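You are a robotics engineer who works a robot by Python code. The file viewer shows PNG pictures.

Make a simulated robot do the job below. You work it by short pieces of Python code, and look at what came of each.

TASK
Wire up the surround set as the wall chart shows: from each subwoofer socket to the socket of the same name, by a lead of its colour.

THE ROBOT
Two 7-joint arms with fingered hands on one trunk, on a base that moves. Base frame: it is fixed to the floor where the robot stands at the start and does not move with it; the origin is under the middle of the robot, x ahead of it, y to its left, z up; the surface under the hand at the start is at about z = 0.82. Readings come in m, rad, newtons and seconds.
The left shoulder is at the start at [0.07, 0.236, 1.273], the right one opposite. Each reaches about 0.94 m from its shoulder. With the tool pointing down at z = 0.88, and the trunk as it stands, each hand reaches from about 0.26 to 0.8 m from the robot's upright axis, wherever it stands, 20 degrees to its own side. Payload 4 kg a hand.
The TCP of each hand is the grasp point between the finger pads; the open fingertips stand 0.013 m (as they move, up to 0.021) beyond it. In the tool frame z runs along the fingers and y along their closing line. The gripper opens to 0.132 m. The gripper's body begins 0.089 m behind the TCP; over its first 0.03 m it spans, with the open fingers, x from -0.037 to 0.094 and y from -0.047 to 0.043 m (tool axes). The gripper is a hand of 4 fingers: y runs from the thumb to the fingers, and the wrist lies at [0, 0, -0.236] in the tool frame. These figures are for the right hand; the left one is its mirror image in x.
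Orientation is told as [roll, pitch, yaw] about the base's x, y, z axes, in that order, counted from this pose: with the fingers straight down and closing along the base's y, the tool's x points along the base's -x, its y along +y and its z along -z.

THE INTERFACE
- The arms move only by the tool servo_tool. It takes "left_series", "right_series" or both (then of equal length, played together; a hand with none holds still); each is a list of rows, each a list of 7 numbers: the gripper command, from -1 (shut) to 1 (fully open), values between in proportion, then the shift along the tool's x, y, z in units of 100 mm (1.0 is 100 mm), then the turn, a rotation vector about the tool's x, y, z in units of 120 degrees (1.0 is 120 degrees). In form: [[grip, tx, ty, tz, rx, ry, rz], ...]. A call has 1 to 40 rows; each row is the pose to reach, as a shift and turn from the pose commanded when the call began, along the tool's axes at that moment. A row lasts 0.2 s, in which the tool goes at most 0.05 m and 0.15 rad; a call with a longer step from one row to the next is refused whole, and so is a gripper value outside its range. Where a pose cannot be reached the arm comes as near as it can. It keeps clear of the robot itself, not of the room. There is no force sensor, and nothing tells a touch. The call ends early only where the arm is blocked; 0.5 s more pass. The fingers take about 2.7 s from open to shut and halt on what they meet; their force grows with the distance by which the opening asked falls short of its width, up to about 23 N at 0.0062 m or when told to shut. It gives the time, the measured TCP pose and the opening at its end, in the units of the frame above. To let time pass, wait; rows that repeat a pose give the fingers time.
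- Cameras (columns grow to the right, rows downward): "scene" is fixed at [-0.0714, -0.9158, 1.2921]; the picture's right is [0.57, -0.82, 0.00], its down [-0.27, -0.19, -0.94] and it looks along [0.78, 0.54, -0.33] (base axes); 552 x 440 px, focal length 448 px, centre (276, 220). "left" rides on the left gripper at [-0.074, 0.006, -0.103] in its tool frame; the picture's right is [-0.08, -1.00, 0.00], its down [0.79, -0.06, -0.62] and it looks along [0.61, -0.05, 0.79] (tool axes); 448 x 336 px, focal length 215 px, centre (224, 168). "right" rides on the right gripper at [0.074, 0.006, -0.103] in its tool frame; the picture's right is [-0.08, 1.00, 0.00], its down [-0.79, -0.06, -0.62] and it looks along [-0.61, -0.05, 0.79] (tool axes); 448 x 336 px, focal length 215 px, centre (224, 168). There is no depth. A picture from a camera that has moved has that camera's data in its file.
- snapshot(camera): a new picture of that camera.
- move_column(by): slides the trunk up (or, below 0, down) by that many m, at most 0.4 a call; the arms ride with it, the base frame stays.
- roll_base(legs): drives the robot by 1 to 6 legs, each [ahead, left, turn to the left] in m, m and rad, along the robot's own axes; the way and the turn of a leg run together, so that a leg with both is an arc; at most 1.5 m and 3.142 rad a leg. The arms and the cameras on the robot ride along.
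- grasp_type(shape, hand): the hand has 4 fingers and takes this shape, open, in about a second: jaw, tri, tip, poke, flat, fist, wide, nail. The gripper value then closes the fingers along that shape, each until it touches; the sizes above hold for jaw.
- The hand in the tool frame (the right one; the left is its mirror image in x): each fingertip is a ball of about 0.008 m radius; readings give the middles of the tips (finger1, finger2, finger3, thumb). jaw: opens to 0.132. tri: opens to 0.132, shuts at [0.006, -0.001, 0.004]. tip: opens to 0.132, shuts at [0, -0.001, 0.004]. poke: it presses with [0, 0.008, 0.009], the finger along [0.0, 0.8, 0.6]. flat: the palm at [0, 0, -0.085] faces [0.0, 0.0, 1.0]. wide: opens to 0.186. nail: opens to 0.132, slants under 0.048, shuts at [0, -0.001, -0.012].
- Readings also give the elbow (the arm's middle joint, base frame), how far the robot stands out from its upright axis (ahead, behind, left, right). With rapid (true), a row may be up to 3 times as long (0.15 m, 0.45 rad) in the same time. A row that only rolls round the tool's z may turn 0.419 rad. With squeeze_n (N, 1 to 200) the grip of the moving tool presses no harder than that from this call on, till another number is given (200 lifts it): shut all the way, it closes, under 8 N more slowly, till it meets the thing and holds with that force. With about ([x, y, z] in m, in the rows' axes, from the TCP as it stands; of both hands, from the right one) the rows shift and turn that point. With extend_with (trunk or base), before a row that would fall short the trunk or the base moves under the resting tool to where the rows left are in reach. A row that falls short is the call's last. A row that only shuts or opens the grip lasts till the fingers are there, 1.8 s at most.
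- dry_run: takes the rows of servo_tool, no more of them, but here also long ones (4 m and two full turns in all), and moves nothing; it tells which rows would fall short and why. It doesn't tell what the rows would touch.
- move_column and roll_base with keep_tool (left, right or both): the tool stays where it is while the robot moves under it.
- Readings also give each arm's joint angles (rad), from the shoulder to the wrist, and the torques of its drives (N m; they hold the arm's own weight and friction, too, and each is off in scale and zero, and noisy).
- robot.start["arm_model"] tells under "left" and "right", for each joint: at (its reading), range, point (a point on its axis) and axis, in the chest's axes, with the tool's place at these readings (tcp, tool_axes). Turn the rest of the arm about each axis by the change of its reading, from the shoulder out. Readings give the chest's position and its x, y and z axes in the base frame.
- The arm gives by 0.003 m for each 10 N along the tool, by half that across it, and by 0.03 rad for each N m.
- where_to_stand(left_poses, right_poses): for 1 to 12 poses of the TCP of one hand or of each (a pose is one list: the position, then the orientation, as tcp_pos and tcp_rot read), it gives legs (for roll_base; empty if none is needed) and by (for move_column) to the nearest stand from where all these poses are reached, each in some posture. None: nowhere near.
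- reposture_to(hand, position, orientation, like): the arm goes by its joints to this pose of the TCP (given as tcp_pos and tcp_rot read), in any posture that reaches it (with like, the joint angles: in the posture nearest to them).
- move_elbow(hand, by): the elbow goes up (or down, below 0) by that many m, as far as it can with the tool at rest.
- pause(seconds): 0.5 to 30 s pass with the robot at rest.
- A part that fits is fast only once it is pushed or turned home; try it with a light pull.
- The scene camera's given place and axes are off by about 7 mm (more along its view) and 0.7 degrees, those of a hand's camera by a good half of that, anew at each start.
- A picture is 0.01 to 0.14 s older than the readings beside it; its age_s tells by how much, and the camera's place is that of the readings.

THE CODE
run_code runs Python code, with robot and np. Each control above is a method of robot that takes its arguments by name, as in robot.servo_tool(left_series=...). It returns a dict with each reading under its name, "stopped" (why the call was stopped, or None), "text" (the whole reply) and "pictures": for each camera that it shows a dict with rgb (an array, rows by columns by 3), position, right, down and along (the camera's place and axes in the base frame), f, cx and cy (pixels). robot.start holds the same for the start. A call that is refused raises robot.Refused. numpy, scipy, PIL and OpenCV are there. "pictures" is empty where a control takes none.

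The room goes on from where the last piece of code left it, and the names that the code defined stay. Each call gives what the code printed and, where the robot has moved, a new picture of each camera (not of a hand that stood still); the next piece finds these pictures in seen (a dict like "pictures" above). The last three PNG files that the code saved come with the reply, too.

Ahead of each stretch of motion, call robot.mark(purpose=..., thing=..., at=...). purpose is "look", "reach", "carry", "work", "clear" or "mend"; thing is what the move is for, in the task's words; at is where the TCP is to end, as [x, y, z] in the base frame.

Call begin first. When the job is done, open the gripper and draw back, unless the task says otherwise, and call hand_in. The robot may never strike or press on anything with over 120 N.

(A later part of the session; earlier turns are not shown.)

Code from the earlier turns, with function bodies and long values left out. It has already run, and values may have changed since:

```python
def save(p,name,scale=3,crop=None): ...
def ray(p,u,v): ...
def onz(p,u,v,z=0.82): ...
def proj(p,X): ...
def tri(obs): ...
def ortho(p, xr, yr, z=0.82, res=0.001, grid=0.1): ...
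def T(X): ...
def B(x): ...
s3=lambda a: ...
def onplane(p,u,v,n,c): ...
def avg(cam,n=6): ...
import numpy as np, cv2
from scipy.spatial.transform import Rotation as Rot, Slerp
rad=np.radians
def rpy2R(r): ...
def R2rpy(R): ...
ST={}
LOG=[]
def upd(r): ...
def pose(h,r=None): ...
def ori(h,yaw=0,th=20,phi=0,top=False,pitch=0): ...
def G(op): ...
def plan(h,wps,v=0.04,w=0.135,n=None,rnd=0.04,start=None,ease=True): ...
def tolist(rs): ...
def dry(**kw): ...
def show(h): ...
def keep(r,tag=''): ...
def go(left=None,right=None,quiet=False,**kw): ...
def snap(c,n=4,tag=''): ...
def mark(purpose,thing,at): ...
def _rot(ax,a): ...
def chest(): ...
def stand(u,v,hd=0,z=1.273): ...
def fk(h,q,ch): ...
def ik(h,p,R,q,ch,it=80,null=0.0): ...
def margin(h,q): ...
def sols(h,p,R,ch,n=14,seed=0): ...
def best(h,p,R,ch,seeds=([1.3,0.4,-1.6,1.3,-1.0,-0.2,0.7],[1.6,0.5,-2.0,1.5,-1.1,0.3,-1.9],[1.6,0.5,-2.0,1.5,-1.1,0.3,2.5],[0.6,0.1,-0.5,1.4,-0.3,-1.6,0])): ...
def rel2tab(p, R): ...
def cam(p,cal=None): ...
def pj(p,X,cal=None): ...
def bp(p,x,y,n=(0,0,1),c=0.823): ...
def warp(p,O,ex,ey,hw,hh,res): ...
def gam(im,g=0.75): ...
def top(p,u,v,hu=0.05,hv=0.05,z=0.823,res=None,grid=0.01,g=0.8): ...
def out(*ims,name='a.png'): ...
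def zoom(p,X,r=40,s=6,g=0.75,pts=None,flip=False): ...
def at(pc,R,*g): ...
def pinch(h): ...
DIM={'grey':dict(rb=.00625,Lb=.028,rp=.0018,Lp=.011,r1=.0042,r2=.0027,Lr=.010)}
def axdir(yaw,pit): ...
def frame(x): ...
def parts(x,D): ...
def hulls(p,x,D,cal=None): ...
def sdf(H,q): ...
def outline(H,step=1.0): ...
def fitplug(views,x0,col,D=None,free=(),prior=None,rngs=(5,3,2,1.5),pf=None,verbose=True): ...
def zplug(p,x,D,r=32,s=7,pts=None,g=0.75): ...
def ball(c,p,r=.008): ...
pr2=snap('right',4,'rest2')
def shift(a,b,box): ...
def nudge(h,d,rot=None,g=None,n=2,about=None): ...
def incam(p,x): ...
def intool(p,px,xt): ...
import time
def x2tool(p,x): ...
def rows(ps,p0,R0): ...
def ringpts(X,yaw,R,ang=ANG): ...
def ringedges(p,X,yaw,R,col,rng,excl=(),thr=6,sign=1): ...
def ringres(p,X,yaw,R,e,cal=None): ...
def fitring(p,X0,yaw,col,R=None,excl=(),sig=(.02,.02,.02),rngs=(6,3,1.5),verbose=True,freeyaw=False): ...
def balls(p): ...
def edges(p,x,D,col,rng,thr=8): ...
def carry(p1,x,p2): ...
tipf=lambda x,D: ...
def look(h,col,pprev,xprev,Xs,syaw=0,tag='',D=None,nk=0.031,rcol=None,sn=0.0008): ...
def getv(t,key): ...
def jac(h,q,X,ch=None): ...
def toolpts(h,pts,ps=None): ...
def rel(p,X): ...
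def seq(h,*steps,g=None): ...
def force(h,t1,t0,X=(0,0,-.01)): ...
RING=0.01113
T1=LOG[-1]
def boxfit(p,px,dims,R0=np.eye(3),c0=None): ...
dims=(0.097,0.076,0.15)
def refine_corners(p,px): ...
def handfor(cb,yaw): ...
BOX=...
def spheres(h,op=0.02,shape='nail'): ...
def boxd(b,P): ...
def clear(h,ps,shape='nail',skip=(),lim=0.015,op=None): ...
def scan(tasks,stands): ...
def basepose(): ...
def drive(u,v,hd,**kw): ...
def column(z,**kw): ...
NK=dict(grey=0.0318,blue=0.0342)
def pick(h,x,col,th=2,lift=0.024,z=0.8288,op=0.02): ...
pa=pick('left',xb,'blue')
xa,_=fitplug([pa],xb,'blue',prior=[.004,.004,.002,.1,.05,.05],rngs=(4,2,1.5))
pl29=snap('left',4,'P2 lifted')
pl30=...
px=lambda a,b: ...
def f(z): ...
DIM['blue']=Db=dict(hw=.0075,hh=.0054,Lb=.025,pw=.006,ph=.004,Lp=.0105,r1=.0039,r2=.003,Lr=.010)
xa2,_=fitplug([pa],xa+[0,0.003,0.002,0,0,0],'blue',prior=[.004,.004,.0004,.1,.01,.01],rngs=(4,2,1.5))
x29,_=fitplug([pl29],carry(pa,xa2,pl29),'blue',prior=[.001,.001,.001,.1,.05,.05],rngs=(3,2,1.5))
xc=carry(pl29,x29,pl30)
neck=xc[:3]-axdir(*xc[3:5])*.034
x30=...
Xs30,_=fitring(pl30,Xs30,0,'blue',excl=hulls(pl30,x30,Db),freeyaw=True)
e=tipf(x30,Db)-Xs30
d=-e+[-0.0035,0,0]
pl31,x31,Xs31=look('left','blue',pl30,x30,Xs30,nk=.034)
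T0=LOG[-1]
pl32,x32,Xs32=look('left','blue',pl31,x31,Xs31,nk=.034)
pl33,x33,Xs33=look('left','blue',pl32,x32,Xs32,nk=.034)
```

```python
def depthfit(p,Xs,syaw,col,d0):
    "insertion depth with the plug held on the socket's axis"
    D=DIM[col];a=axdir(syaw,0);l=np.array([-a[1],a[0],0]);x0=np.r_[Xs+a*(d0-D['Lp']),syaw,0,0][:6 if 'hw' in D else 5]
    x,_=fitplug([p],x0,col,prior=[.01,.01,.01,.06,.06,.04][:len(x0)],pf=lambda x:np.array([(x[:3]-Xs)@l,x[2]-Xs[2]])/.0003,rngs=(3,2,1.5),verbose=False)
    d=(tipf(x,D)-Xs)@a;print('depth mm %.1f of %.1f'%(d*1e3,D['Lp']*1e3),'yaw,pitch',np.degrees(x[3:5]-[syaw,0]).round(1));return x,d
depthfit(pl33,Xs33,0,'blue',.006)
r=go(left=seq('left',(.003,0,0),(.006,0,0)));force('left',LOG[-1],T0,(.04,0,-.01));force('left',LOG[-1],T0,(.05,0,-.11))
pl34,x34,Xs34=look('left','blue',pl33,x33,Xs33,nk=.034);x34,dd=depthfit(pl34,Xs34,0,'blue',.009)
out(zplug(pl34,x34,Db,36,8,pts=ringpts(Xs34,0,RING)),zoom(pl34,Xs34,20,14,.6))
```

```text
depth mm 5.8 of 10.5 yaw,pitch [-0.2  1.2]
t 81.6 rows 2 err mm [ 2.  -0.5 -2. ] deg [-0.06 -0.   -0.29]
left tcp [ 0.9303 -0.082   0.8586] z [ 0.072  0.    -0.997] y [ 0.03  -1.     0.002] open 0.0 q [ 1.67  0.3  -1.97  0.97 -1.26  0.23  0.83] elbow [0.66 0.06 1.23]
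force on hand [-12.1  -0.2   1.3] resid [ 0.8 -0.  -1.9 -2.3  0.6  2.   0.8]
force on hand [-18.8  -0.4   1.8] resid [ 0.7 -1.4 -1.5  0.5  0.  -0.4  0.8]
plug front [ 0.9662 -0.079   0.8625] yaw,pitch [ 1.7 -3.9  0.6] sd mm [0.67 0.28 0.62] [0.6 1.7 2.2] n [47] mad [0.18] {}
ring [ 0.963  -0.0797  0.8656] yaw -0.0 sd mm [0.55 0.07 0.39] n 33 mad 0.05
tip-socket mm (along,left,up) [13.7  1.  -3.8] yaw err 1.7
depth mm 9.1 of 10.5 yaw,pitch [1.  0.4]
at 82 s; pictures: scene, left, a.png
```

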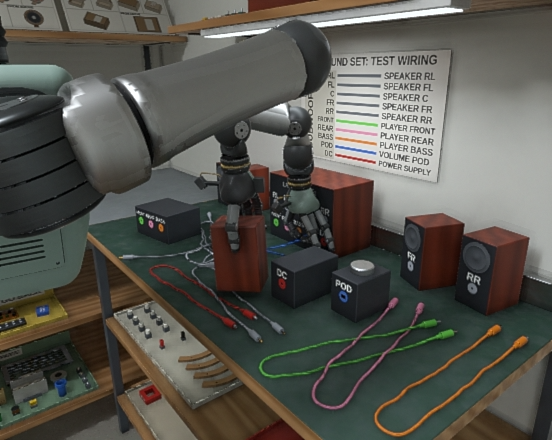

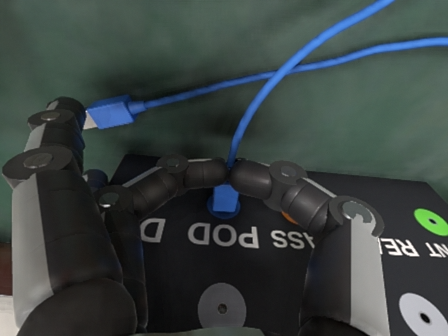

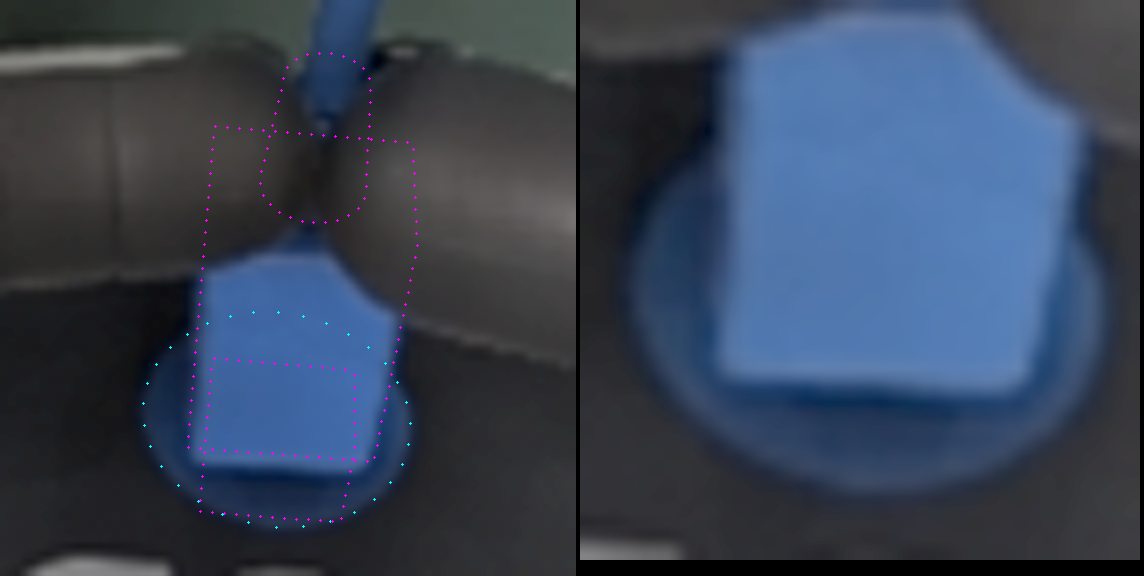

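```python
def gapview(p,Xs,syaw,col,r=20,s=12):
    "zoom with the outline of a fully seated plug drawn in"
    D=DIM[col];return zplug(p,np.r_[Xs,syaw,0,0][:6 if 'hw' in D else 5],D,r+6,s-2,g=.65)
r=go(left=seq('left',(.0025,0,0)),quiet=True);force('left',LOG[-1],T0,(.04,0,-.01))
pl35=snap('left',4);Xs35,_=fitring(pl35,Xs34,0,'blue',excl=hulls(pl35,carry(pl34,x34,pl35),Db),rngs=(3,1.5),sig=(.002,)*3);print((rel(pl35,Xs35)-rel(pl34,Xs34))*1e3)
r=go(left=seq('left',(-.006,0,0),(-.0125,0,0)),quiet=True);force('left',LOG[-1],T0,(.04,0,-.01))
pl36=snap('left',4);Xs36,_=fitring(pl36,Xs34,0,'blue',excl=hulls(pl36,carry(pl34,x34,pl36),Db),rngs=(3,1.5),sig=(.002,)*3);print((rel(pl36,Xs36)-rel(pl34,Xs34))*1e3)
out(gapview(pl35,Xs35,0,'blue'),gapview(pl36,Xs36,0,'blue'))
```

```text
force on hand [-18.   -0.7   1.4] resid [ 0.8  0.1 -1.8 -2.5  0.7  2.3  1.8]
ring [ 0.9634 -0.0796  0.8652] yaw -0.0 sd mm [0.57 0.07 0.41] n 31 mad 0.06
[0.2313 0.0135 0.445 ]
force on hand [ 8.8 -0.1 -1.7] resid [ 0.8 -0.2 -1.5 -1.7  0.4  1.4  0.4]
ring [ 0.9626 -0.0791  0.8653] yaw 0.0 sd mm [0.6  0.07 0.42] n 30 mad 0.04
[-0.5829  0.8696  2.6116]
at 84 s; pictures: scene, a.png
```

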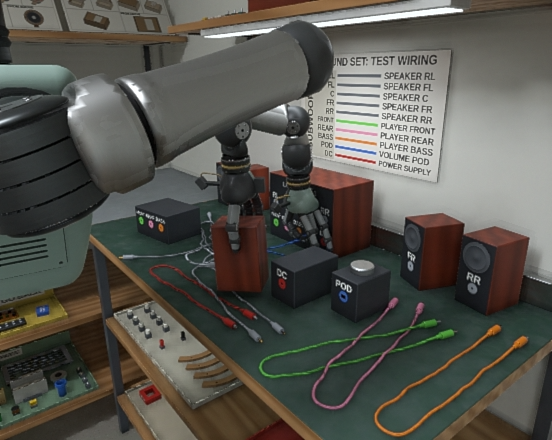

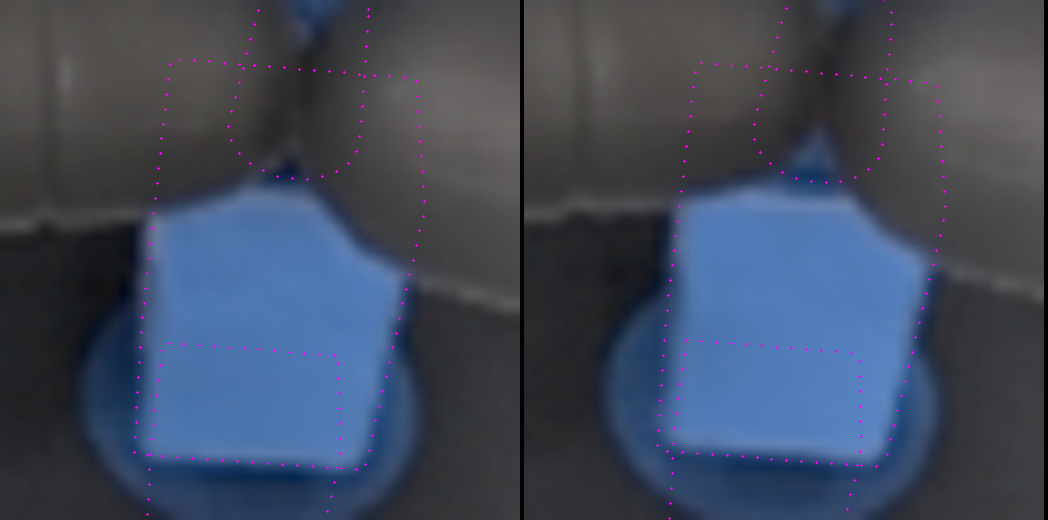

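```python
r=go(left=seq('left',(.005,0,0),(.0105,0,0),(.0105,0,0),(.005,0,0)),quiet=True);force('left',LOG[-1],T0,(.04,0,-.01))
def release(h,back=(-0.012,0,0),up=0.03,op=0.021):
    p,R=pose(h);zt=R[:,2];g=G(op)
    ps=[(p,R,g)];ps+=[(a,b,g) for a,b,c in plan(h,[(p-zt*up+np.array(back),R)],v=0.015)]
    return ps
mark('clear','blue lead at the subwoofer',pose('left')[0]+[-.014,0,.03])
r=go(left=release('left'));time.sleep(.4);pl37=snap('left',4,'POD done')
Xs37,_=fitring(pl37,Xs34,0,'blue',excl=hulls(pl37,np.r_[Xs34,0,0,0],Db)+balls(pl37),rngs=(3,1.5),sig=(.002,)*3)
out(gapview(pl37,Xs37,0,'blue'),top(pl37,0.90,-0.12,0.06,0.08,z=0.826,grid=0.02))
```

```text
force on hand [-0.6 -0.3 -0.4] resid [ 0.7  1.3 -1.3 -1.4  0.7  1.9  0.9]
t 87.3 rows 5 err mm [0.3 0.1 0.4] deg [-0.11 -0.06  0.16]
left tcp [ 0.9143 -0.0816  0.8892] z [ 0.076 -0.001 -0.997] y [ 0.035 -0.999  0.004] open 0.0219 q [ 1.76  0.36 -1.99  1.13 -1.27  0.24  0.93] elbow [0.66 0.08 1.26]
ring [ 0.9627 -0.0786  0.8645] yaw -0.0 sd mm [1.46 0.11 1.38] n 18 mad 0.07
at 87 s; pictures: scene, left, a.png
```

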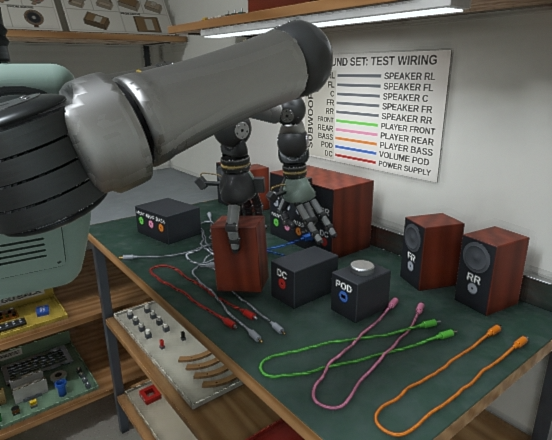

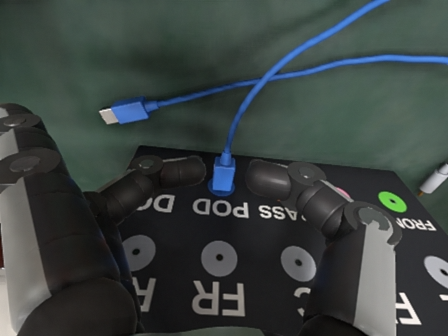

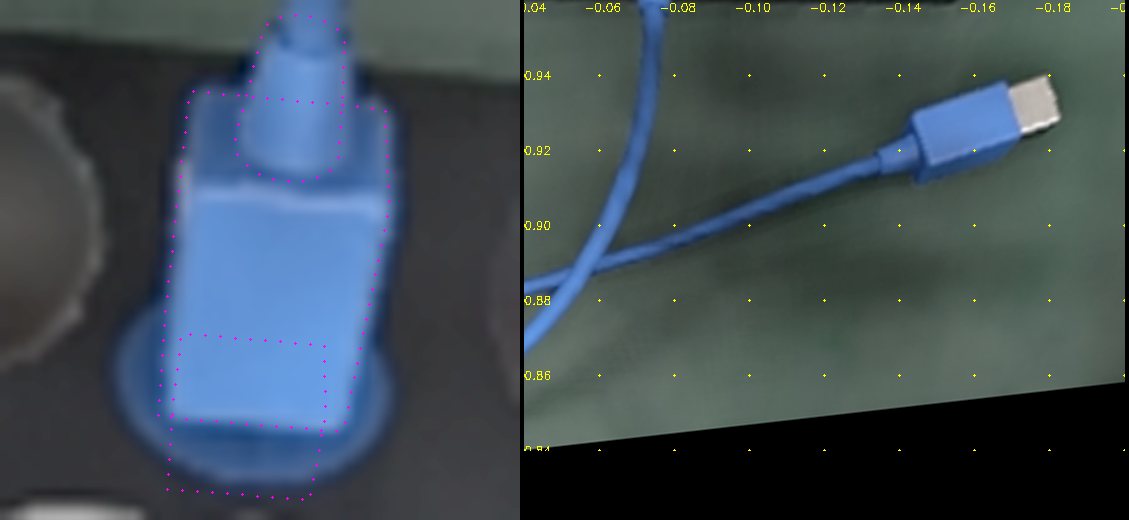

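```python
BOX['sub']=(1.0415,-0.0275,0.151,0.258,0.189,0)
Rh=ori('left',12,15,7)
ps=plan('left',[at((0.925,-0.135,0.885),ori('left',8,12,5),G(0.006)),at((0.9435,-0.154,0.855),Rh,G(0.004)),at((0.9435,-0.154,0.8325),Rh,G(0.004)),at((0.903,-0.152,0.8325),Rh,G(0.004)),at((0.905,-0.145,0.862),ori('left',0,8,4),G(0.012))],v=0.014,w=0.08,rnd=0.006)
ps+=plan('left',[at((0.89,-0.125,0.868),ori('left',-45,3),G(0.02)),at((0.886,-0.128,0.858),ori('left',-80,2),G(0.02))],start=ps[-1][:2])
ps=[(a,b,g if i<len(ps)-13 else G(0.02)) for i,(a,b,g) in enumerate(ps)]
clear('left',ps,lim=0.008);t=dry(left=ps);print(t[:200])
```

```text
left 29 rows; near: DC-spare -26mm@19, sub-housing 0mm@8, bench-tip 2mm@10, bench-thumb 7mm@10
every row is in reach
left fingertips at the last pose, as now bent (base frame): [[0.71, -0.347, 0.855], [0.788, -0.379, 0.857], [0.702, -0.392, 0.859], [0.827, -0.384, 0.859]]
at 87 s; pictures: scene
```

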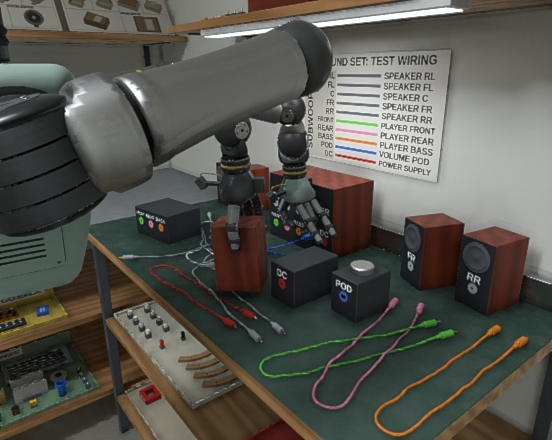

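```python
ps=plan('left',[at((0.925,-0.135,0.885),ori('left',8,12,5),G(0.006)),at((0.9435,-0.154,0.855),Rh,G(0.004)),at((0.9435,-0.154,0.8325),Rh,G(0.004)),at((0.903,-0.152,0.8325),Rh,G(0.004))],v=0.014,w=0.08,rnd=0.006)
p2=plan('left',[at((0.906,-0.148,0.862),Rh),at((0.895,-0.09,0.895),ori('left',-8,6,3)),at((0.888,-0.095,0.89),ori('left',-60,3)),at((0.886,-0.128,0.862),ori('left',-85,2))],start=ps[-1][:2],rnd=0.02)
ps+=[(a,b,G(0.004) if i<2 else G(0.02)) for i,(a,b,g) in enumerate(p2)]
clear('left',ps,lim=0.008);t=dry(left=ps);print(t[:100])
if 'every row' in t:
    mark('reach','blue lead, second plug',(0.886,-0.13,0.818))
    r=go(left=ps);time.sleep(.5);pl38=snap('left',4,'over P1')
    out(top(pl38,0.89,-0.14,0.05,0.06,z=0.826))
```

```text
left 30 rows; near: sub-housing 0mm@8, bench-tip 2mm@10, DC-spare 3mm@17, bench-thumb 7mm@10
every row is in reach
left fingertips at the last pose, as now bent (base frame): [[0.714, -0.338, 0
t 93.6 rows 30 err mm [-0.5 -1.3  2.3] deg [0.24 0.48 0.14]
left tcp [ 0.8831 -0.1299  0.8521] z [-0.005 -0.031 -1.   ] y [-0.996 -0.09   0.008] open 0.0187 q [ 1.8   0.24 -2.23  1.18 -1.05  0.44 -0.38] elbow [0.66 0.05 1.27]
at 94 s; pictures: scene, left, a.png
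```

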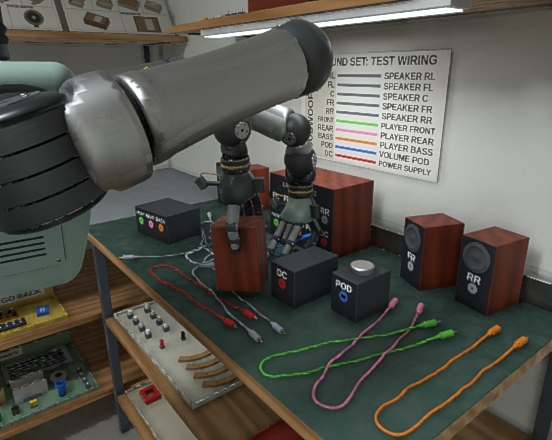

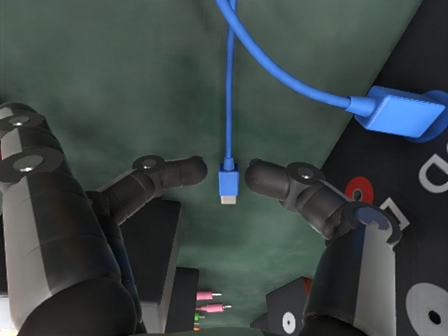

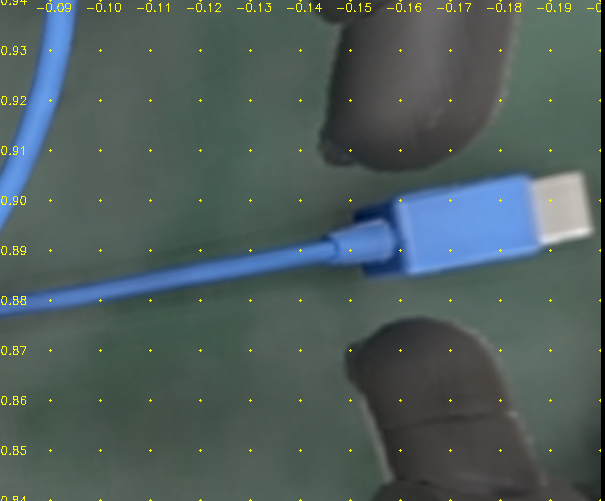

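```python
xb,_=fitplug([pl38],[0.8965,-0.181,0.8261,rad(-80.5),0,0],'blue',prior=[.02,.02,.0004,.3,.002,.002])
NK['blue']=0.033
def picklift(h,x,col,thing,to,**kw):
    D=DIM[col];pa=pick(h,x,col,**kw);n=len(x)
    xa,_=fitplug([pa],x,col,prior=[.004,.004,.0005,.1,.01,.01][:n],rngs=(5,3,1.5))
    mark('carry',thing,to)
    r=go(**{h:nudge(h,(0,0,0.024),n=3)},quiet=True);time.sleep(.4);p=snap(h,4,'lifted')
    xc=carry(pa,xa,p);x2,_=fitplug([p],xc,col,prior=[.0015,.0015,.0015,.1,.05,.05][:n],rngs=(3,2,1.5))
    print('open',ST[h+'_opening'],'in-hand shift mm',((x2[:3]-xc[:3])*1e3).round(1))
    out(zplug(pa,xa,D,32,7),zplug(p,x2,D,32,7));return p,x2
pl39,x39=picklift('left',xb,'blue','blue lead, plug for the volume pod',(0.76,-0.361,0.85),op=0.018)
```

```text
plug front [ 0.8964 -0.1809  0.8262] yaw,pitch [-79.9  -0.   -0. ] sd mm [0.15 0.44 0.37] [0.4 0.1 0.1] n [77] mad [0.11] {}
left 1 rows; near: bench-spare -2mm@0, bench-tip -0mm@0
closed 0.0091 [[-0.0236, 0.1025, -0.0128], [0.0, 0.011, -0.0111], [0.023, 0.0993, -0.0093], [0.0, -0.0138, -0.0125]] [ 0.8914 -0.1482  0.8288]
plug front [ 0.8955 -0.1855  0.8262] yaw,pitch [-81.5  -0.1   0.2] sd mm [0.16 0.65 0.44] [0.5 0.6 0.5] n [72] mad [0.22] {}
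plug front [ 0.8964 -0.1838  0.846 ] yaw,pitch [-83.   -1.7   2.1] sd mm [0.2  0.95 0.71] [0.7 1.8 1. ] n [59] mad [0.13] {}
open 0.0024 in-hand shift mm [-0.1  0.4 -2.1]
at 98 s; pictures: scene, left, a.png
```

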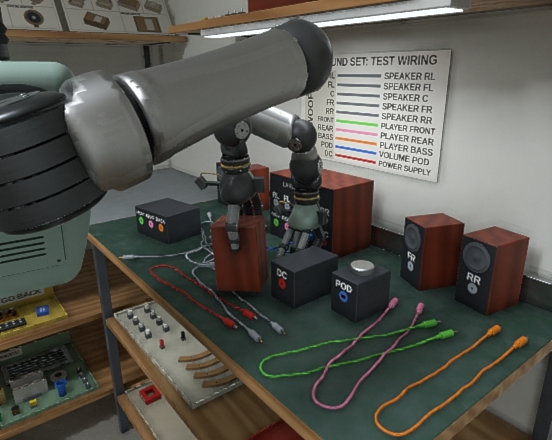

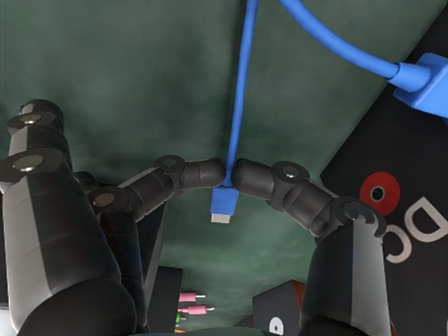

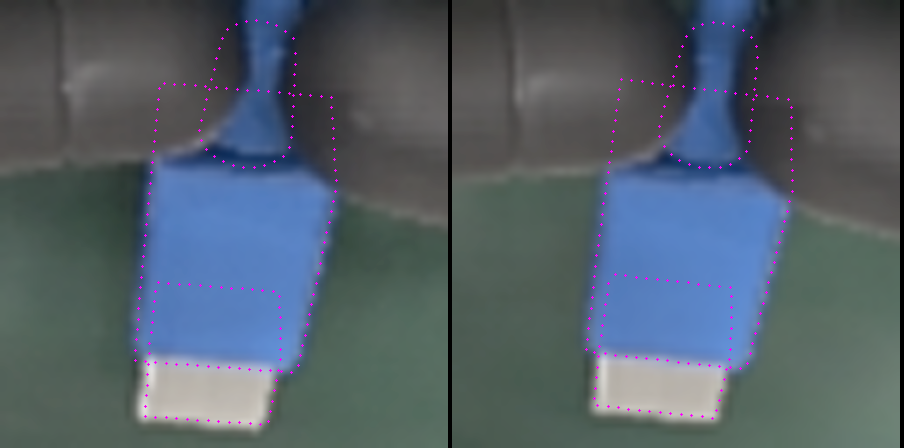

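```python
pr40=snap('right',4);q=refine_corners(pr40,[(84,105),(329,67),(301,243),(165,264)])
c,Q,e=boxfit(pr40,q,dims,Rot.from_euler('z',-50,True).as_matrix(),c0=(.70,-.135,.83));print(c,Q.as_euler('xyz',True),e.round(1))
p,R=pose('right');Cb=(Q.inv().apply(p-c),Q.inv().as_matrix()@R)
pL=plan('left',[at((0.89,-0.10,0.89),ori('left',-80,2)),at((0.893,0.025,0.91),ori('left',-78,3,0))],v=0.03)
pR=[(p,R,-1.0)]*4+plan('right',[handfor((0.745,-0.115,0.832),-20),handfor((0.786,-0.097,0.830),0),handfor((0.786,-0.097,0.8192),0)],v=0.018,w=0.1,rnd=0.008)
clear('left',pL,op=.003,lim=.008);t=dry(left=pL,right=pR);print(t[:100])
if 'every row' in t:
    mark('carry','speaker C, back to its place',pR[-1][0])
    r=go(left=pL,right=pR);force('right',LOG[-1],T1)
    time.sleep(.4);pr41=snap('right',4);q=refine_corners(pr41,q);c,Q,e=boxfit(pr41,q,dims,c0=(.786,-.097,.82));print(c,Q.as_euler('xyz',True),e.round(1))
```

```text
[ 0.7033 -0.1397  0.8299] [ -1.1858  -2.7164 -49.5426] [-1.9 -3.1 -0.6  3.2  0.7 -1.1  3.9  1. ]
left 8 rows; near: 
every row is in reach
left fingertips at the last pose, as now bent (base frame): [[0.768, -0.207, 0
t 100.8 rows 15 err mm [-1.5  3.4 -0.2] deg [ 0.29 -0.17  0.27]
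left tcp [0.8892 0.0273 0.8976] z [ 0.014 -0.046 -0.999] y [-0.977 -0.212 -0.004] open 0.0025 q [ 1.91  0.58 -2.21  1.3  -1.16  0.4  -0.53] elbow [0.63 0.16 1.29]
t 100.8 rows 15 err mm [1.8 1.  1.2] deg [ 0.14 -0.26 -0.06]
right tcp [ 0.7933 -0.0941  0.9352] z [-0.008  0.116 -0.993] y [0.05  0.992 0.116] open 0.0732 q [ 1.91 -0.31 -2.06  1.03 -1.08  0.61  1.38] elbow [ 0.59 -0.34  1.3 ]
force on hand [ 0.6  0.2 -5. ] resid [-2.1  5.1 -4.7 -4.2  2.9  5.   1.4]
[ 0.7871 -0.0962  0.8215] [ 0.5684  0.0838 -0.6222] [-0.4 -0.7 -0.1  0.6 -0.  -0.1  1.   0.2]
at 101 s; pictures: scene, right, left
```

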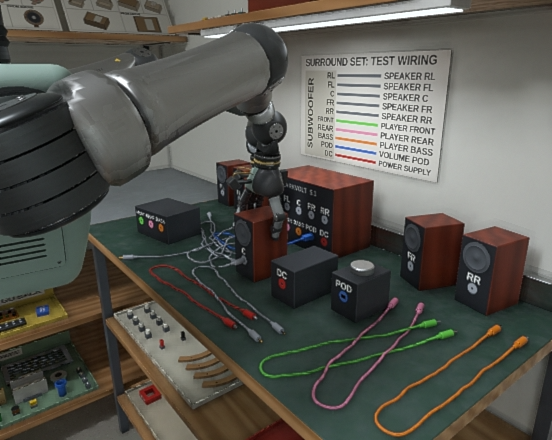

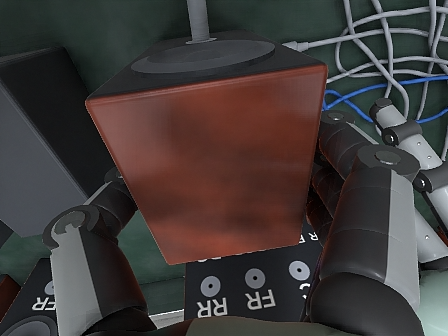

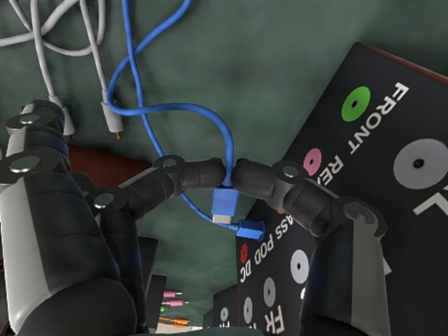

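```python
BOX['C']=(0.787,-0.096,0.097,0.076,0.15,0)
out(top(pr2,0.85,-0.32,0.09,0.13,z=0.904,res=0.0004,grid=0.02,g=.6),top(pr2,1.05,-0.45,0.12,0.15,z=0.970,res=0.0004,grid=0.02,g=.7))
```

```text
at 101 s; pictures: a.png
```

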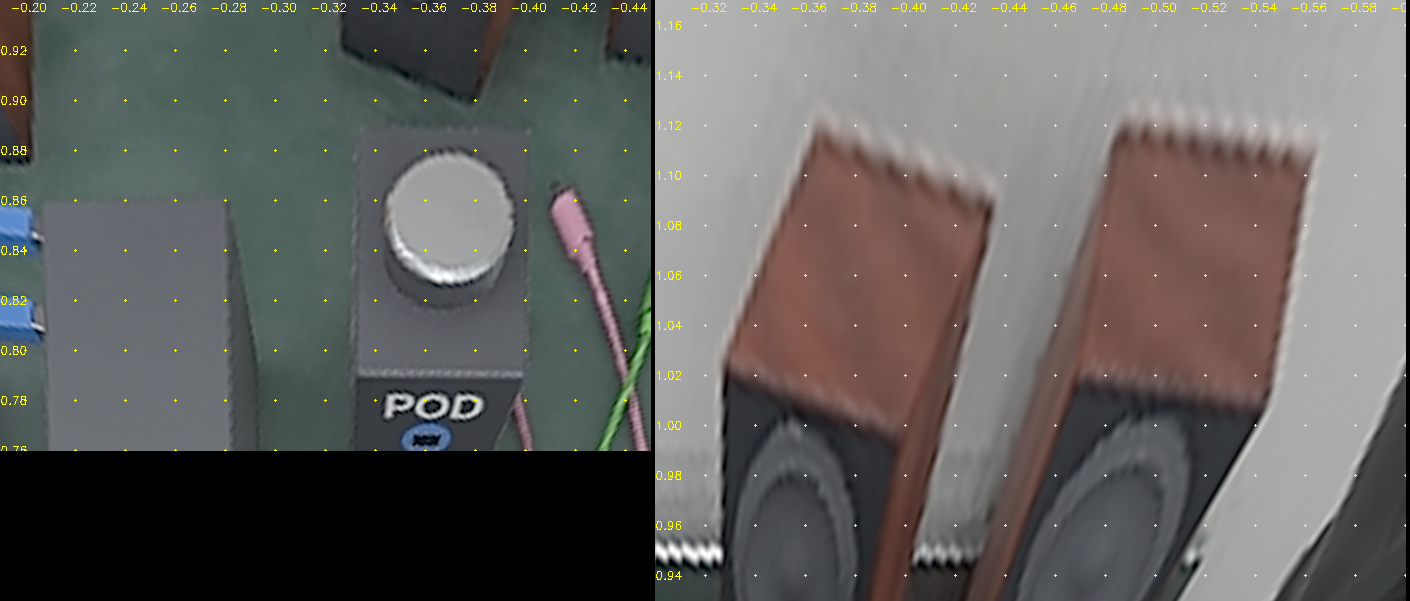

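```python
BOX.update(POD=(0.8395,-0.364,0.097,0.068,0.084,0),knob=(0.84,-0.364,0.05,0.05,0.102,0),DC=(0.796,-0.243,0.129,0.072,0.084,0),FR=(1.054,-0.381,0.097,0.076,0.15,-22),RR=(1.061,-0.515,0.097,0.076,0.15,-9.5))
p,R=pose('right');Rb=ori('right',0,0,-40)
pR=[(p+[0,0,-.0012],R,-1.0),(p+[0,0,-.0012],R,G(0.1))]
q1=plan('right',[(p+[0,0,0.075],R),((0.86,-0.25,1.03),ori('right',0,3,-22)),((0.932,-0.385,0.945),Rb),((0.93,-0.368,0.87),Rb),((0.9245,-0.366,0.855),Rb)],start=pR[-1][:2],rnd=0.03,v=0.03)
pR+=[(a,b,G(0.1) if i<3 else -1.0) for i,(a,b,g) in enumerate(q1)]
clear('right',pR[:6],'jaw',op=.1,lim=.008);clear('right',pR[6:12],'jaw',op=.07,lim=.008);clear('right',pR[12:],'jaw',op=.02,lim=.008)
pl_,Rl_=pose('left')
pL=[(pl_,Rl_,-1.0)]*9+plan('left',[at((0.893,-0.02,1.0),ori('left',-75,2)),at((0.875,-0.16,1.005),ori('left',-55,2)),at((0.77,-0.295,0.975),ori('left',-18,3)),at((0.715,-0.352,0.90),ori('left',2,3)),at((0.732,-0.363,0.868),ori('left',2,3))],v=0.035)
clear('left',pL,op=.003,lim=.012);t=dry(left=pL,right=pR);print(t[:300])
```

```text
right 6 rows; near: C-thumb 8mm@0
right 6 rows; near: 
right 9 rows; near: POD-finger 4mm@8
left 27 rows; near: C-spare 4mm@11
every row is in reach
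left fingertips at the last pose, as now bent (base frame): [[0.548, -0.65, 0.858], [0.592, -0.575, 0.868], [0.593, -0.662, 0.861], [0.597, -0.556, 0.87]]
right fingertips at the last pose, as now bent (base frame): [[0.762, -0.58, 0.876], [0.784, -0.587, 0.878], [0.807, -0.592
at 101 s; pictures: scene
```

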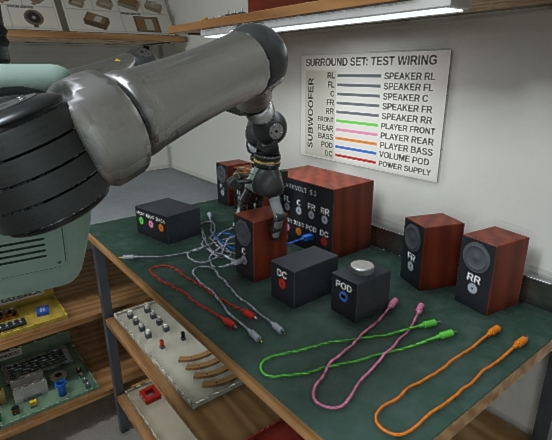

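```python
pL=[(pl_,Rl_,-1.0)]*9+plan('left',[at((0.893,0.015,1.005),ori('left',-76,2)),at((0.875,-0.16,1.008),ori('left',-55,2)),at((0.77,-0.295,0.975),ori('left',-18,3)),at((0.715,-0.352,0.90),ori('left',2,3)),at((0.732,-0.363,0.868),ori('left',2,3))],v=0.035,rnd=0.03)
clear('left',pL,op=.003,lim=.012)
mark('carry','blue lead, plug for the volume pod',pL[-1][0])
r=go(left=pL,right=pR,squeeze_n=12);T0=LOG[-1]
pl42,x42,Xs42=look('left','blue',pl39,x39,np.array([0.787,-0.364,0.865]),nk=.034)
pr42=snap('right',4)
out(zplug(pl42,x42,Db,44,7,pts=ringpts(Xs42,0,RING)))
```

```text
left 28 rows; near: 
t 108.6 rows 28 err mm [ 1.3 -3.4  2. ] deg [ 0.35 -0.14  0.14]
left tcp [ 0.734  -0.3689  0.8578] z [ 0.055  0.008 -0.998] y [ 0.037 -0.999 -0.006] open 0.0 q [ 1.75 -0.2  -1.96  1.26 -1.22  0.24  1.61] elbow [ 0.64 -0.11  1.25]
t 108.6 rows 28 err mm [-2.5 -1.5 -1.9] deg [-0.24  0.4  -0.13]
right tcp [ 0.922  -0.3675  0.8531] z [-0.004  0.64  -0.769] y [0.006 0.769 0.64 ] open 0.0001 q [ 1.55  0.23 -2.15  0.63 -0.67  1.05  0.76] elbow [ 0.6  -0.53  1.18]
plug front [ 0.7705 -0.3689  0.8653] yaw,pitch [-6.2 -0.8  5.6] sd mm [0.65 0.11 0.6 ] [0.5 1.5 1. ] n [62] mad [0.09] {}
ring [ 0.7857 -0.3642  0.8651] yaw 0.0 sd mm [0.79 0.14 0.48] n 44 mad 0.09
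tip-socket mm (along,left,up) [-4.8 -5.8  0. ] yaw err -6.2
at 109 s; pictures: scene, right, left, a.png
```

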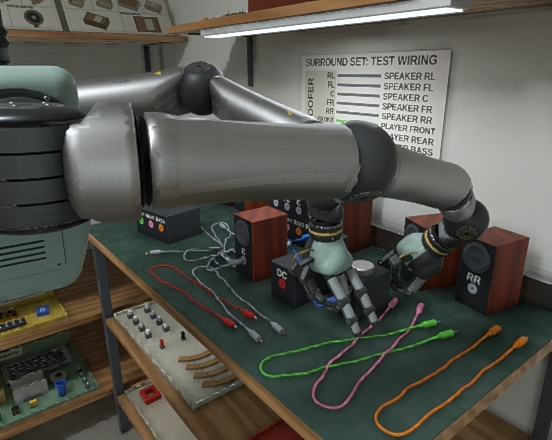

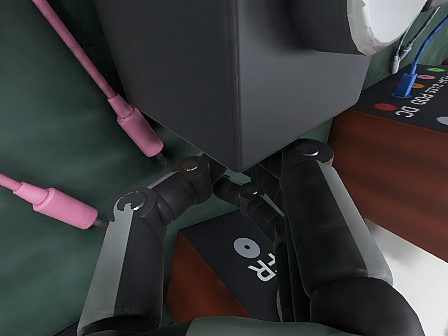

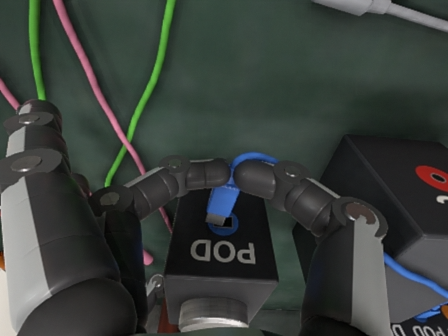

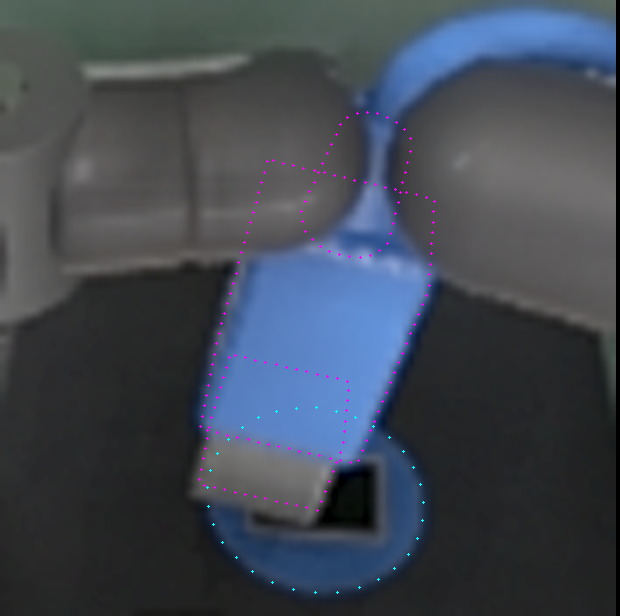

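```python
ps42=snap('scene',8)
out(zoom(ps42,(245,245),75,7,.65)[150:-200],zoom(pr42,(400,70),60,5,.65))
```

```text
at 109 s; pictures: a.png
```

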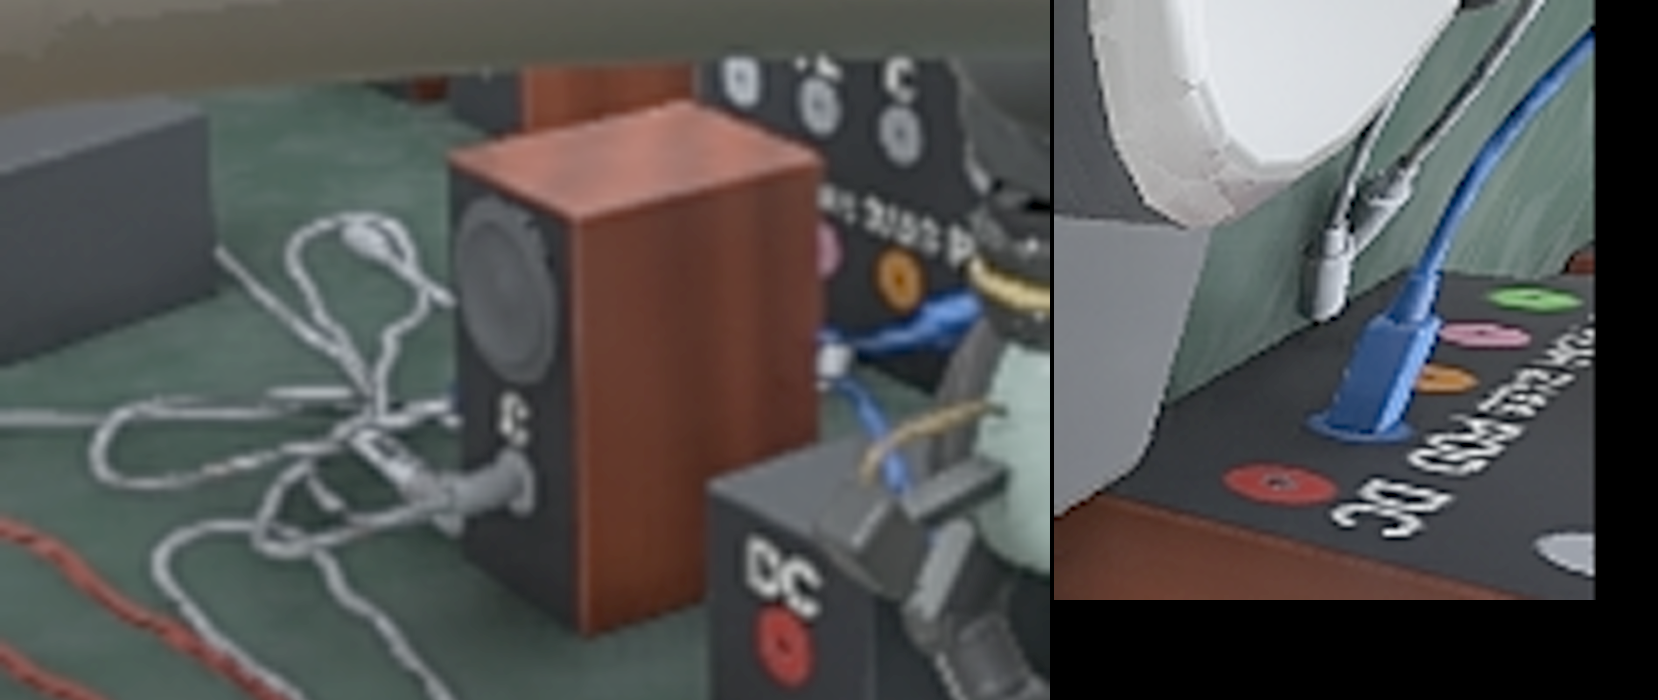

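```python
t0=tipf(x42,Db)
mark('work','blue lead into socket POD of the volume pod',pose('left')[0]+[0.016,0,0])
r=go(left=nudge('left',(0.0,0.0058,0.0),rot=(-6,0,6.8),n=3,about=t0));T0=LOG[-1]
pl43,x43,Xs43=look('left','blue',pl42,x42,Xs42,nk=.034)
out(zplug(pl43,x43,Db,36,8,pts=ringpts(Xs43,0,RING)),zoom(pl43,Xs43,20,14,.6))
```

```text
t 110.0 rows 3 err mm [0.9 0.2 2.6] deg [-0.12  0.13 -0.  ]
left tcp [ 0.7352 -0.3693  0.8606] z [ 0.057 -0.092 -0.994] y [ 0.155 -0.983  0.1  ] open 0.0 q [ 1.72 -0.09 -1.9   1.36 -1.18  0.16  1.74] elbow [ 0.65 -0.07  1.25]
plug front [ 0.7713 -0.3644  0.8664] yaw,pitch [ 0.7 -1.3 -0.2] sd mm [0.64 0.11 0.6 ] [0.5 1.5 1. ] n [58] mad [0.08] {}
ring [ 0.785  -0.3645  0.8654] yaw -0.0 sd mm [0.67 0.09 0.44] n 47 mad 0.09
tip-socket mm (along,left,up) [-3.2  0.2  0.8] yaw err 0.7
at 110 s; pictures: scene, left, a.png
```

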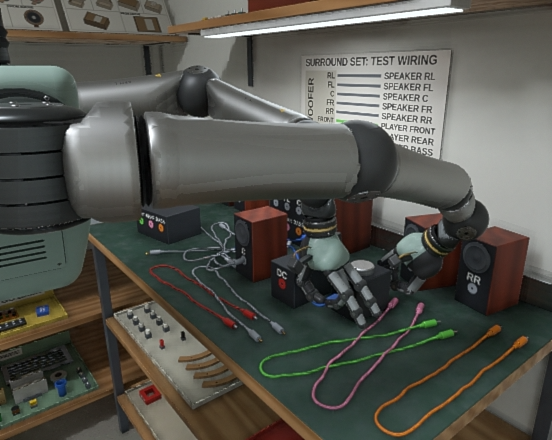

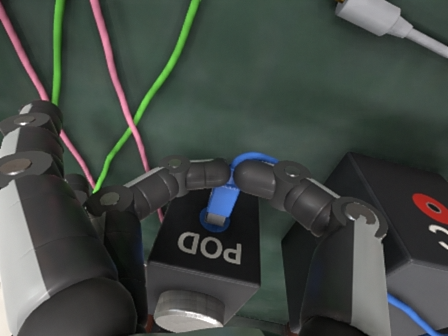

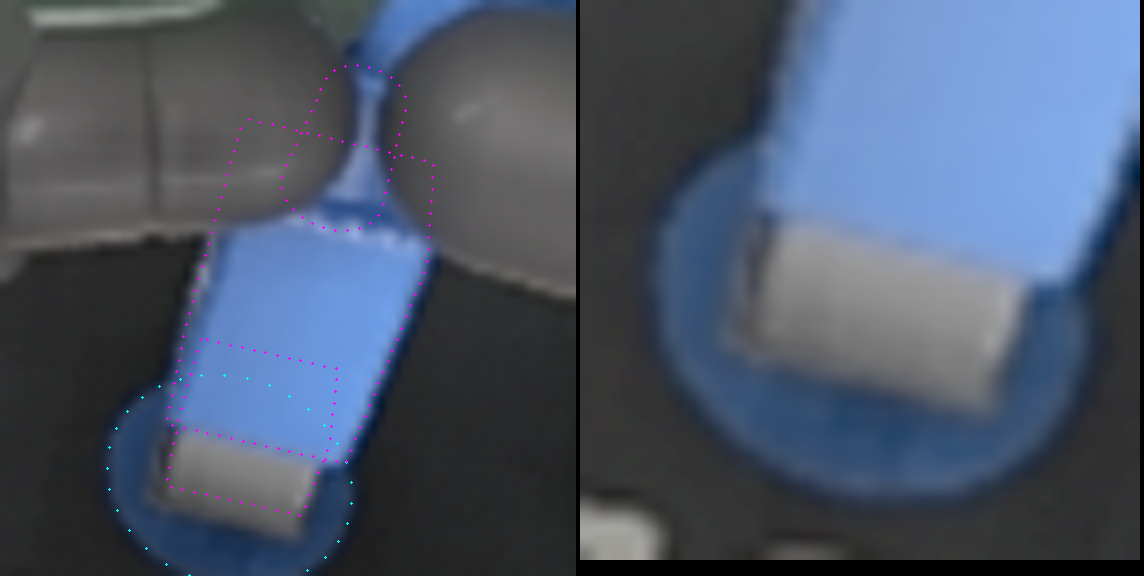

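```python
r=go(left=nudge('left',(0.001,-0.0003,-0.002),rot=(0,1.5,0),n=2,about=tipf(x43,Db)),quiet=True);force('left',LOG[-1],T0,(.04,0,-.01))
pl44,x44,Xs44=look('left','blue',pl43,x43,Xs43,nk=.034)
out(zplug(pl44,x44,Db,36,8,pts=ringpts(Xs44,0,RING)),zoom(pl44,Xs44,20,14,.6))
```

```text
force on hand [-0.1 -1.6 -2.2] resid [ 0.6 -0.3 -0.7 -1.3 -0.2  0.9 -1.9]
plug front [ 0.7718 -0.3649  0.8645] yaw,pitch [ 0.6 -2.8 -0.4] sd mm [0.63 0.1  0.63] [0.4 1.5 1. ] n [61] mad [0.09] {}
ring [ 0.7848 -0.3635  0.8655] yaw -0.0 sd mm [0.63 0.09 0.42] n 48 mad 0.05
tip-socket mm (along,left,up) [-2.5 -1.3 -1.5] yaw err 0.6
at 111 s; pictures: scene, a.png
```

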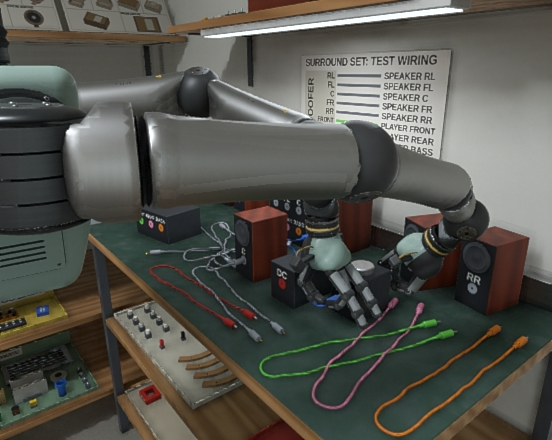

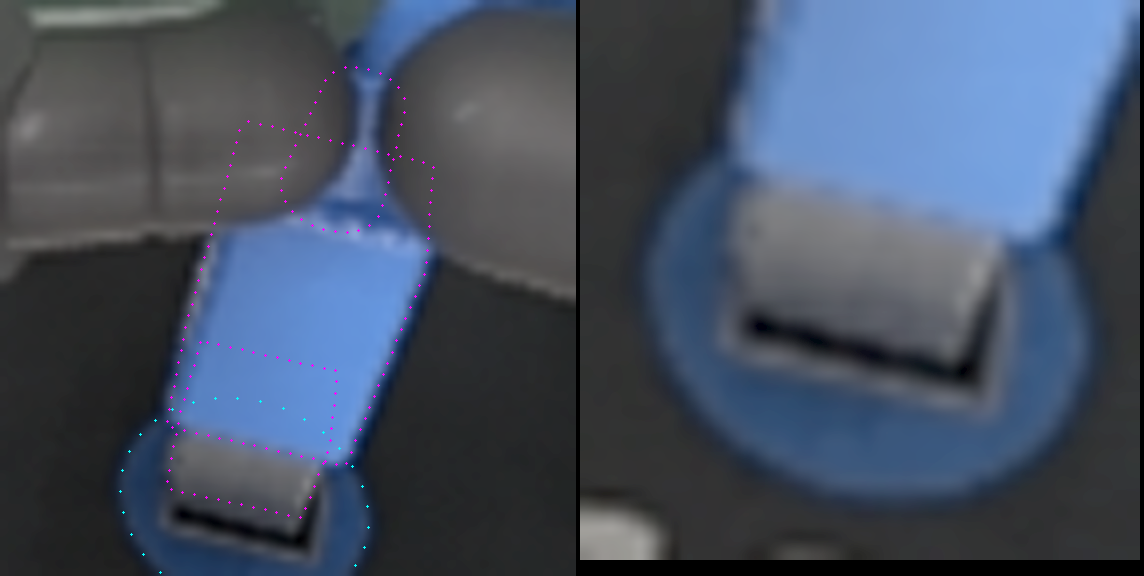

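```python
T0=LOG[-1]
r=go(left=seq('left',(0,.0012,0),(.003,.0012,0),(.0065,.0012,0)),quiet=True);force('left',LOG[-1],T0,(.04,0,-.01));force('right',LOG[-1],T0)
pl45,x45,Xs45=look('left','blue',pl44,x44,Xs44,nk=.034);depthfit(pl45,Xs45,0,'blue',.003)
out(zplug(pl45,x45,Db,36,8,pts=ringpts(Xs45,0,RING)),zoom(pl45,Xs45,20,14,.6))
```

```text
force on hand [-3.2 -2.  -0.5] resid [-0.1  1.7  0.2  1.1  0.   0.  -1.6]
force on hand [ 0.3 -1.   0.8] resid [-0.3 -0.2 -0.  -0.6  0.   0.2  0.4]
plug front [ 0.7772 -0.3622  0.8633] yaw,pitch [ 1.7 -2.9  1.2] sd mm [0.65 0.11 0.63] [0.5 1.6 1. ] n [58] mad [0.12] {}
ring [ 0.786  -0.3621  0.8657] yaw -0.0 sd mm [0.61 0.08 0.42] n 48 mad 0.07
tip-socket mm (along,left,up) [ 1.7  0.2 -2.9] yaw err 1.7
depth mm 2.0 of 10.5 yaw,pitch [1.4 2. ]
at 112 s; pictures: scene, left, a.png
```

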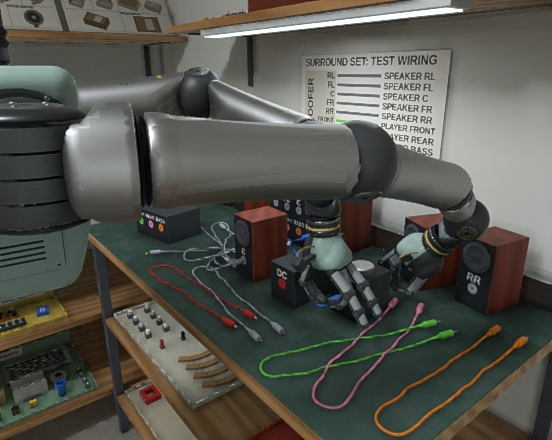

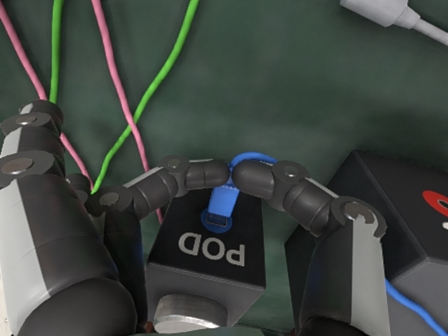

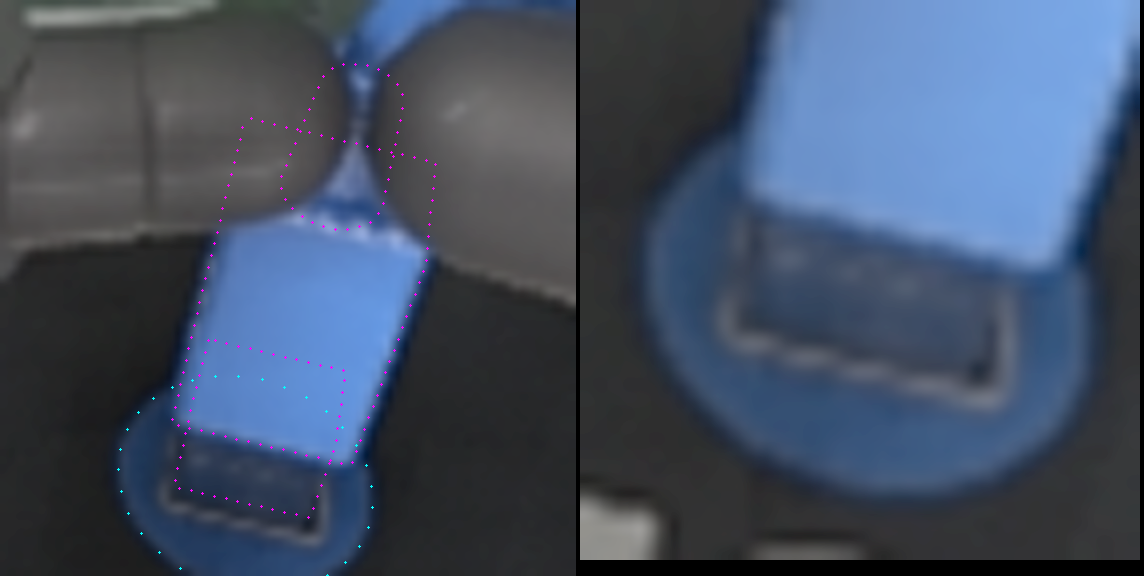

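```python
r=go(left=seq('left',(.003,0,0),(.006,0,0),(.009,0,0)),quiet=True,squeeze_n=16);force('left',LOG[-1],T0,(.04,0,-.01));force('right',LOG[-1],T0)
pl46,x46,Xs46=look('left','blue',pl45,x45,Xs45,nk=.034);depthfit(pl46,Xs46,0,'blue',.005)
out(zplug(pl46,x46,Db,36,8,pts=ringpts(Xs46,0,RING)),zoom(pl46,Xs46,20,14,.6))
```

```text
force on hand [-4.9 -2.9 -2.7] resid [ 0.3  1.8 -0.3  0.6  0.1  0.5 -2. ]
force on hand [-0.  -0.2  0.5] resid [ 0.  -0.1  0.7  0.  -0.5 -0.3  0.5]
plug front [ 0.784  -0.3642  0.8632] yaw,pitch [ 4.1 -3.9  1.1] sd mm [0.63 0.25 0.62] [0.5 1.7 1.9] n [56] mad [0.12] {}
ring [ 0.7892 -0.3641  0.8662] yaw -0.0 sd mm [0.57 0.08 0.41] n 48 mad 0.07
tip-socket mm (along,left,up) [ 5.3  0.7 -3.7] yaw err 4.1
depth mm 2.5 of 10.5 yaw,pitch [3.9 3.5]
at 113 s; pictures: scene, left, a.png
```

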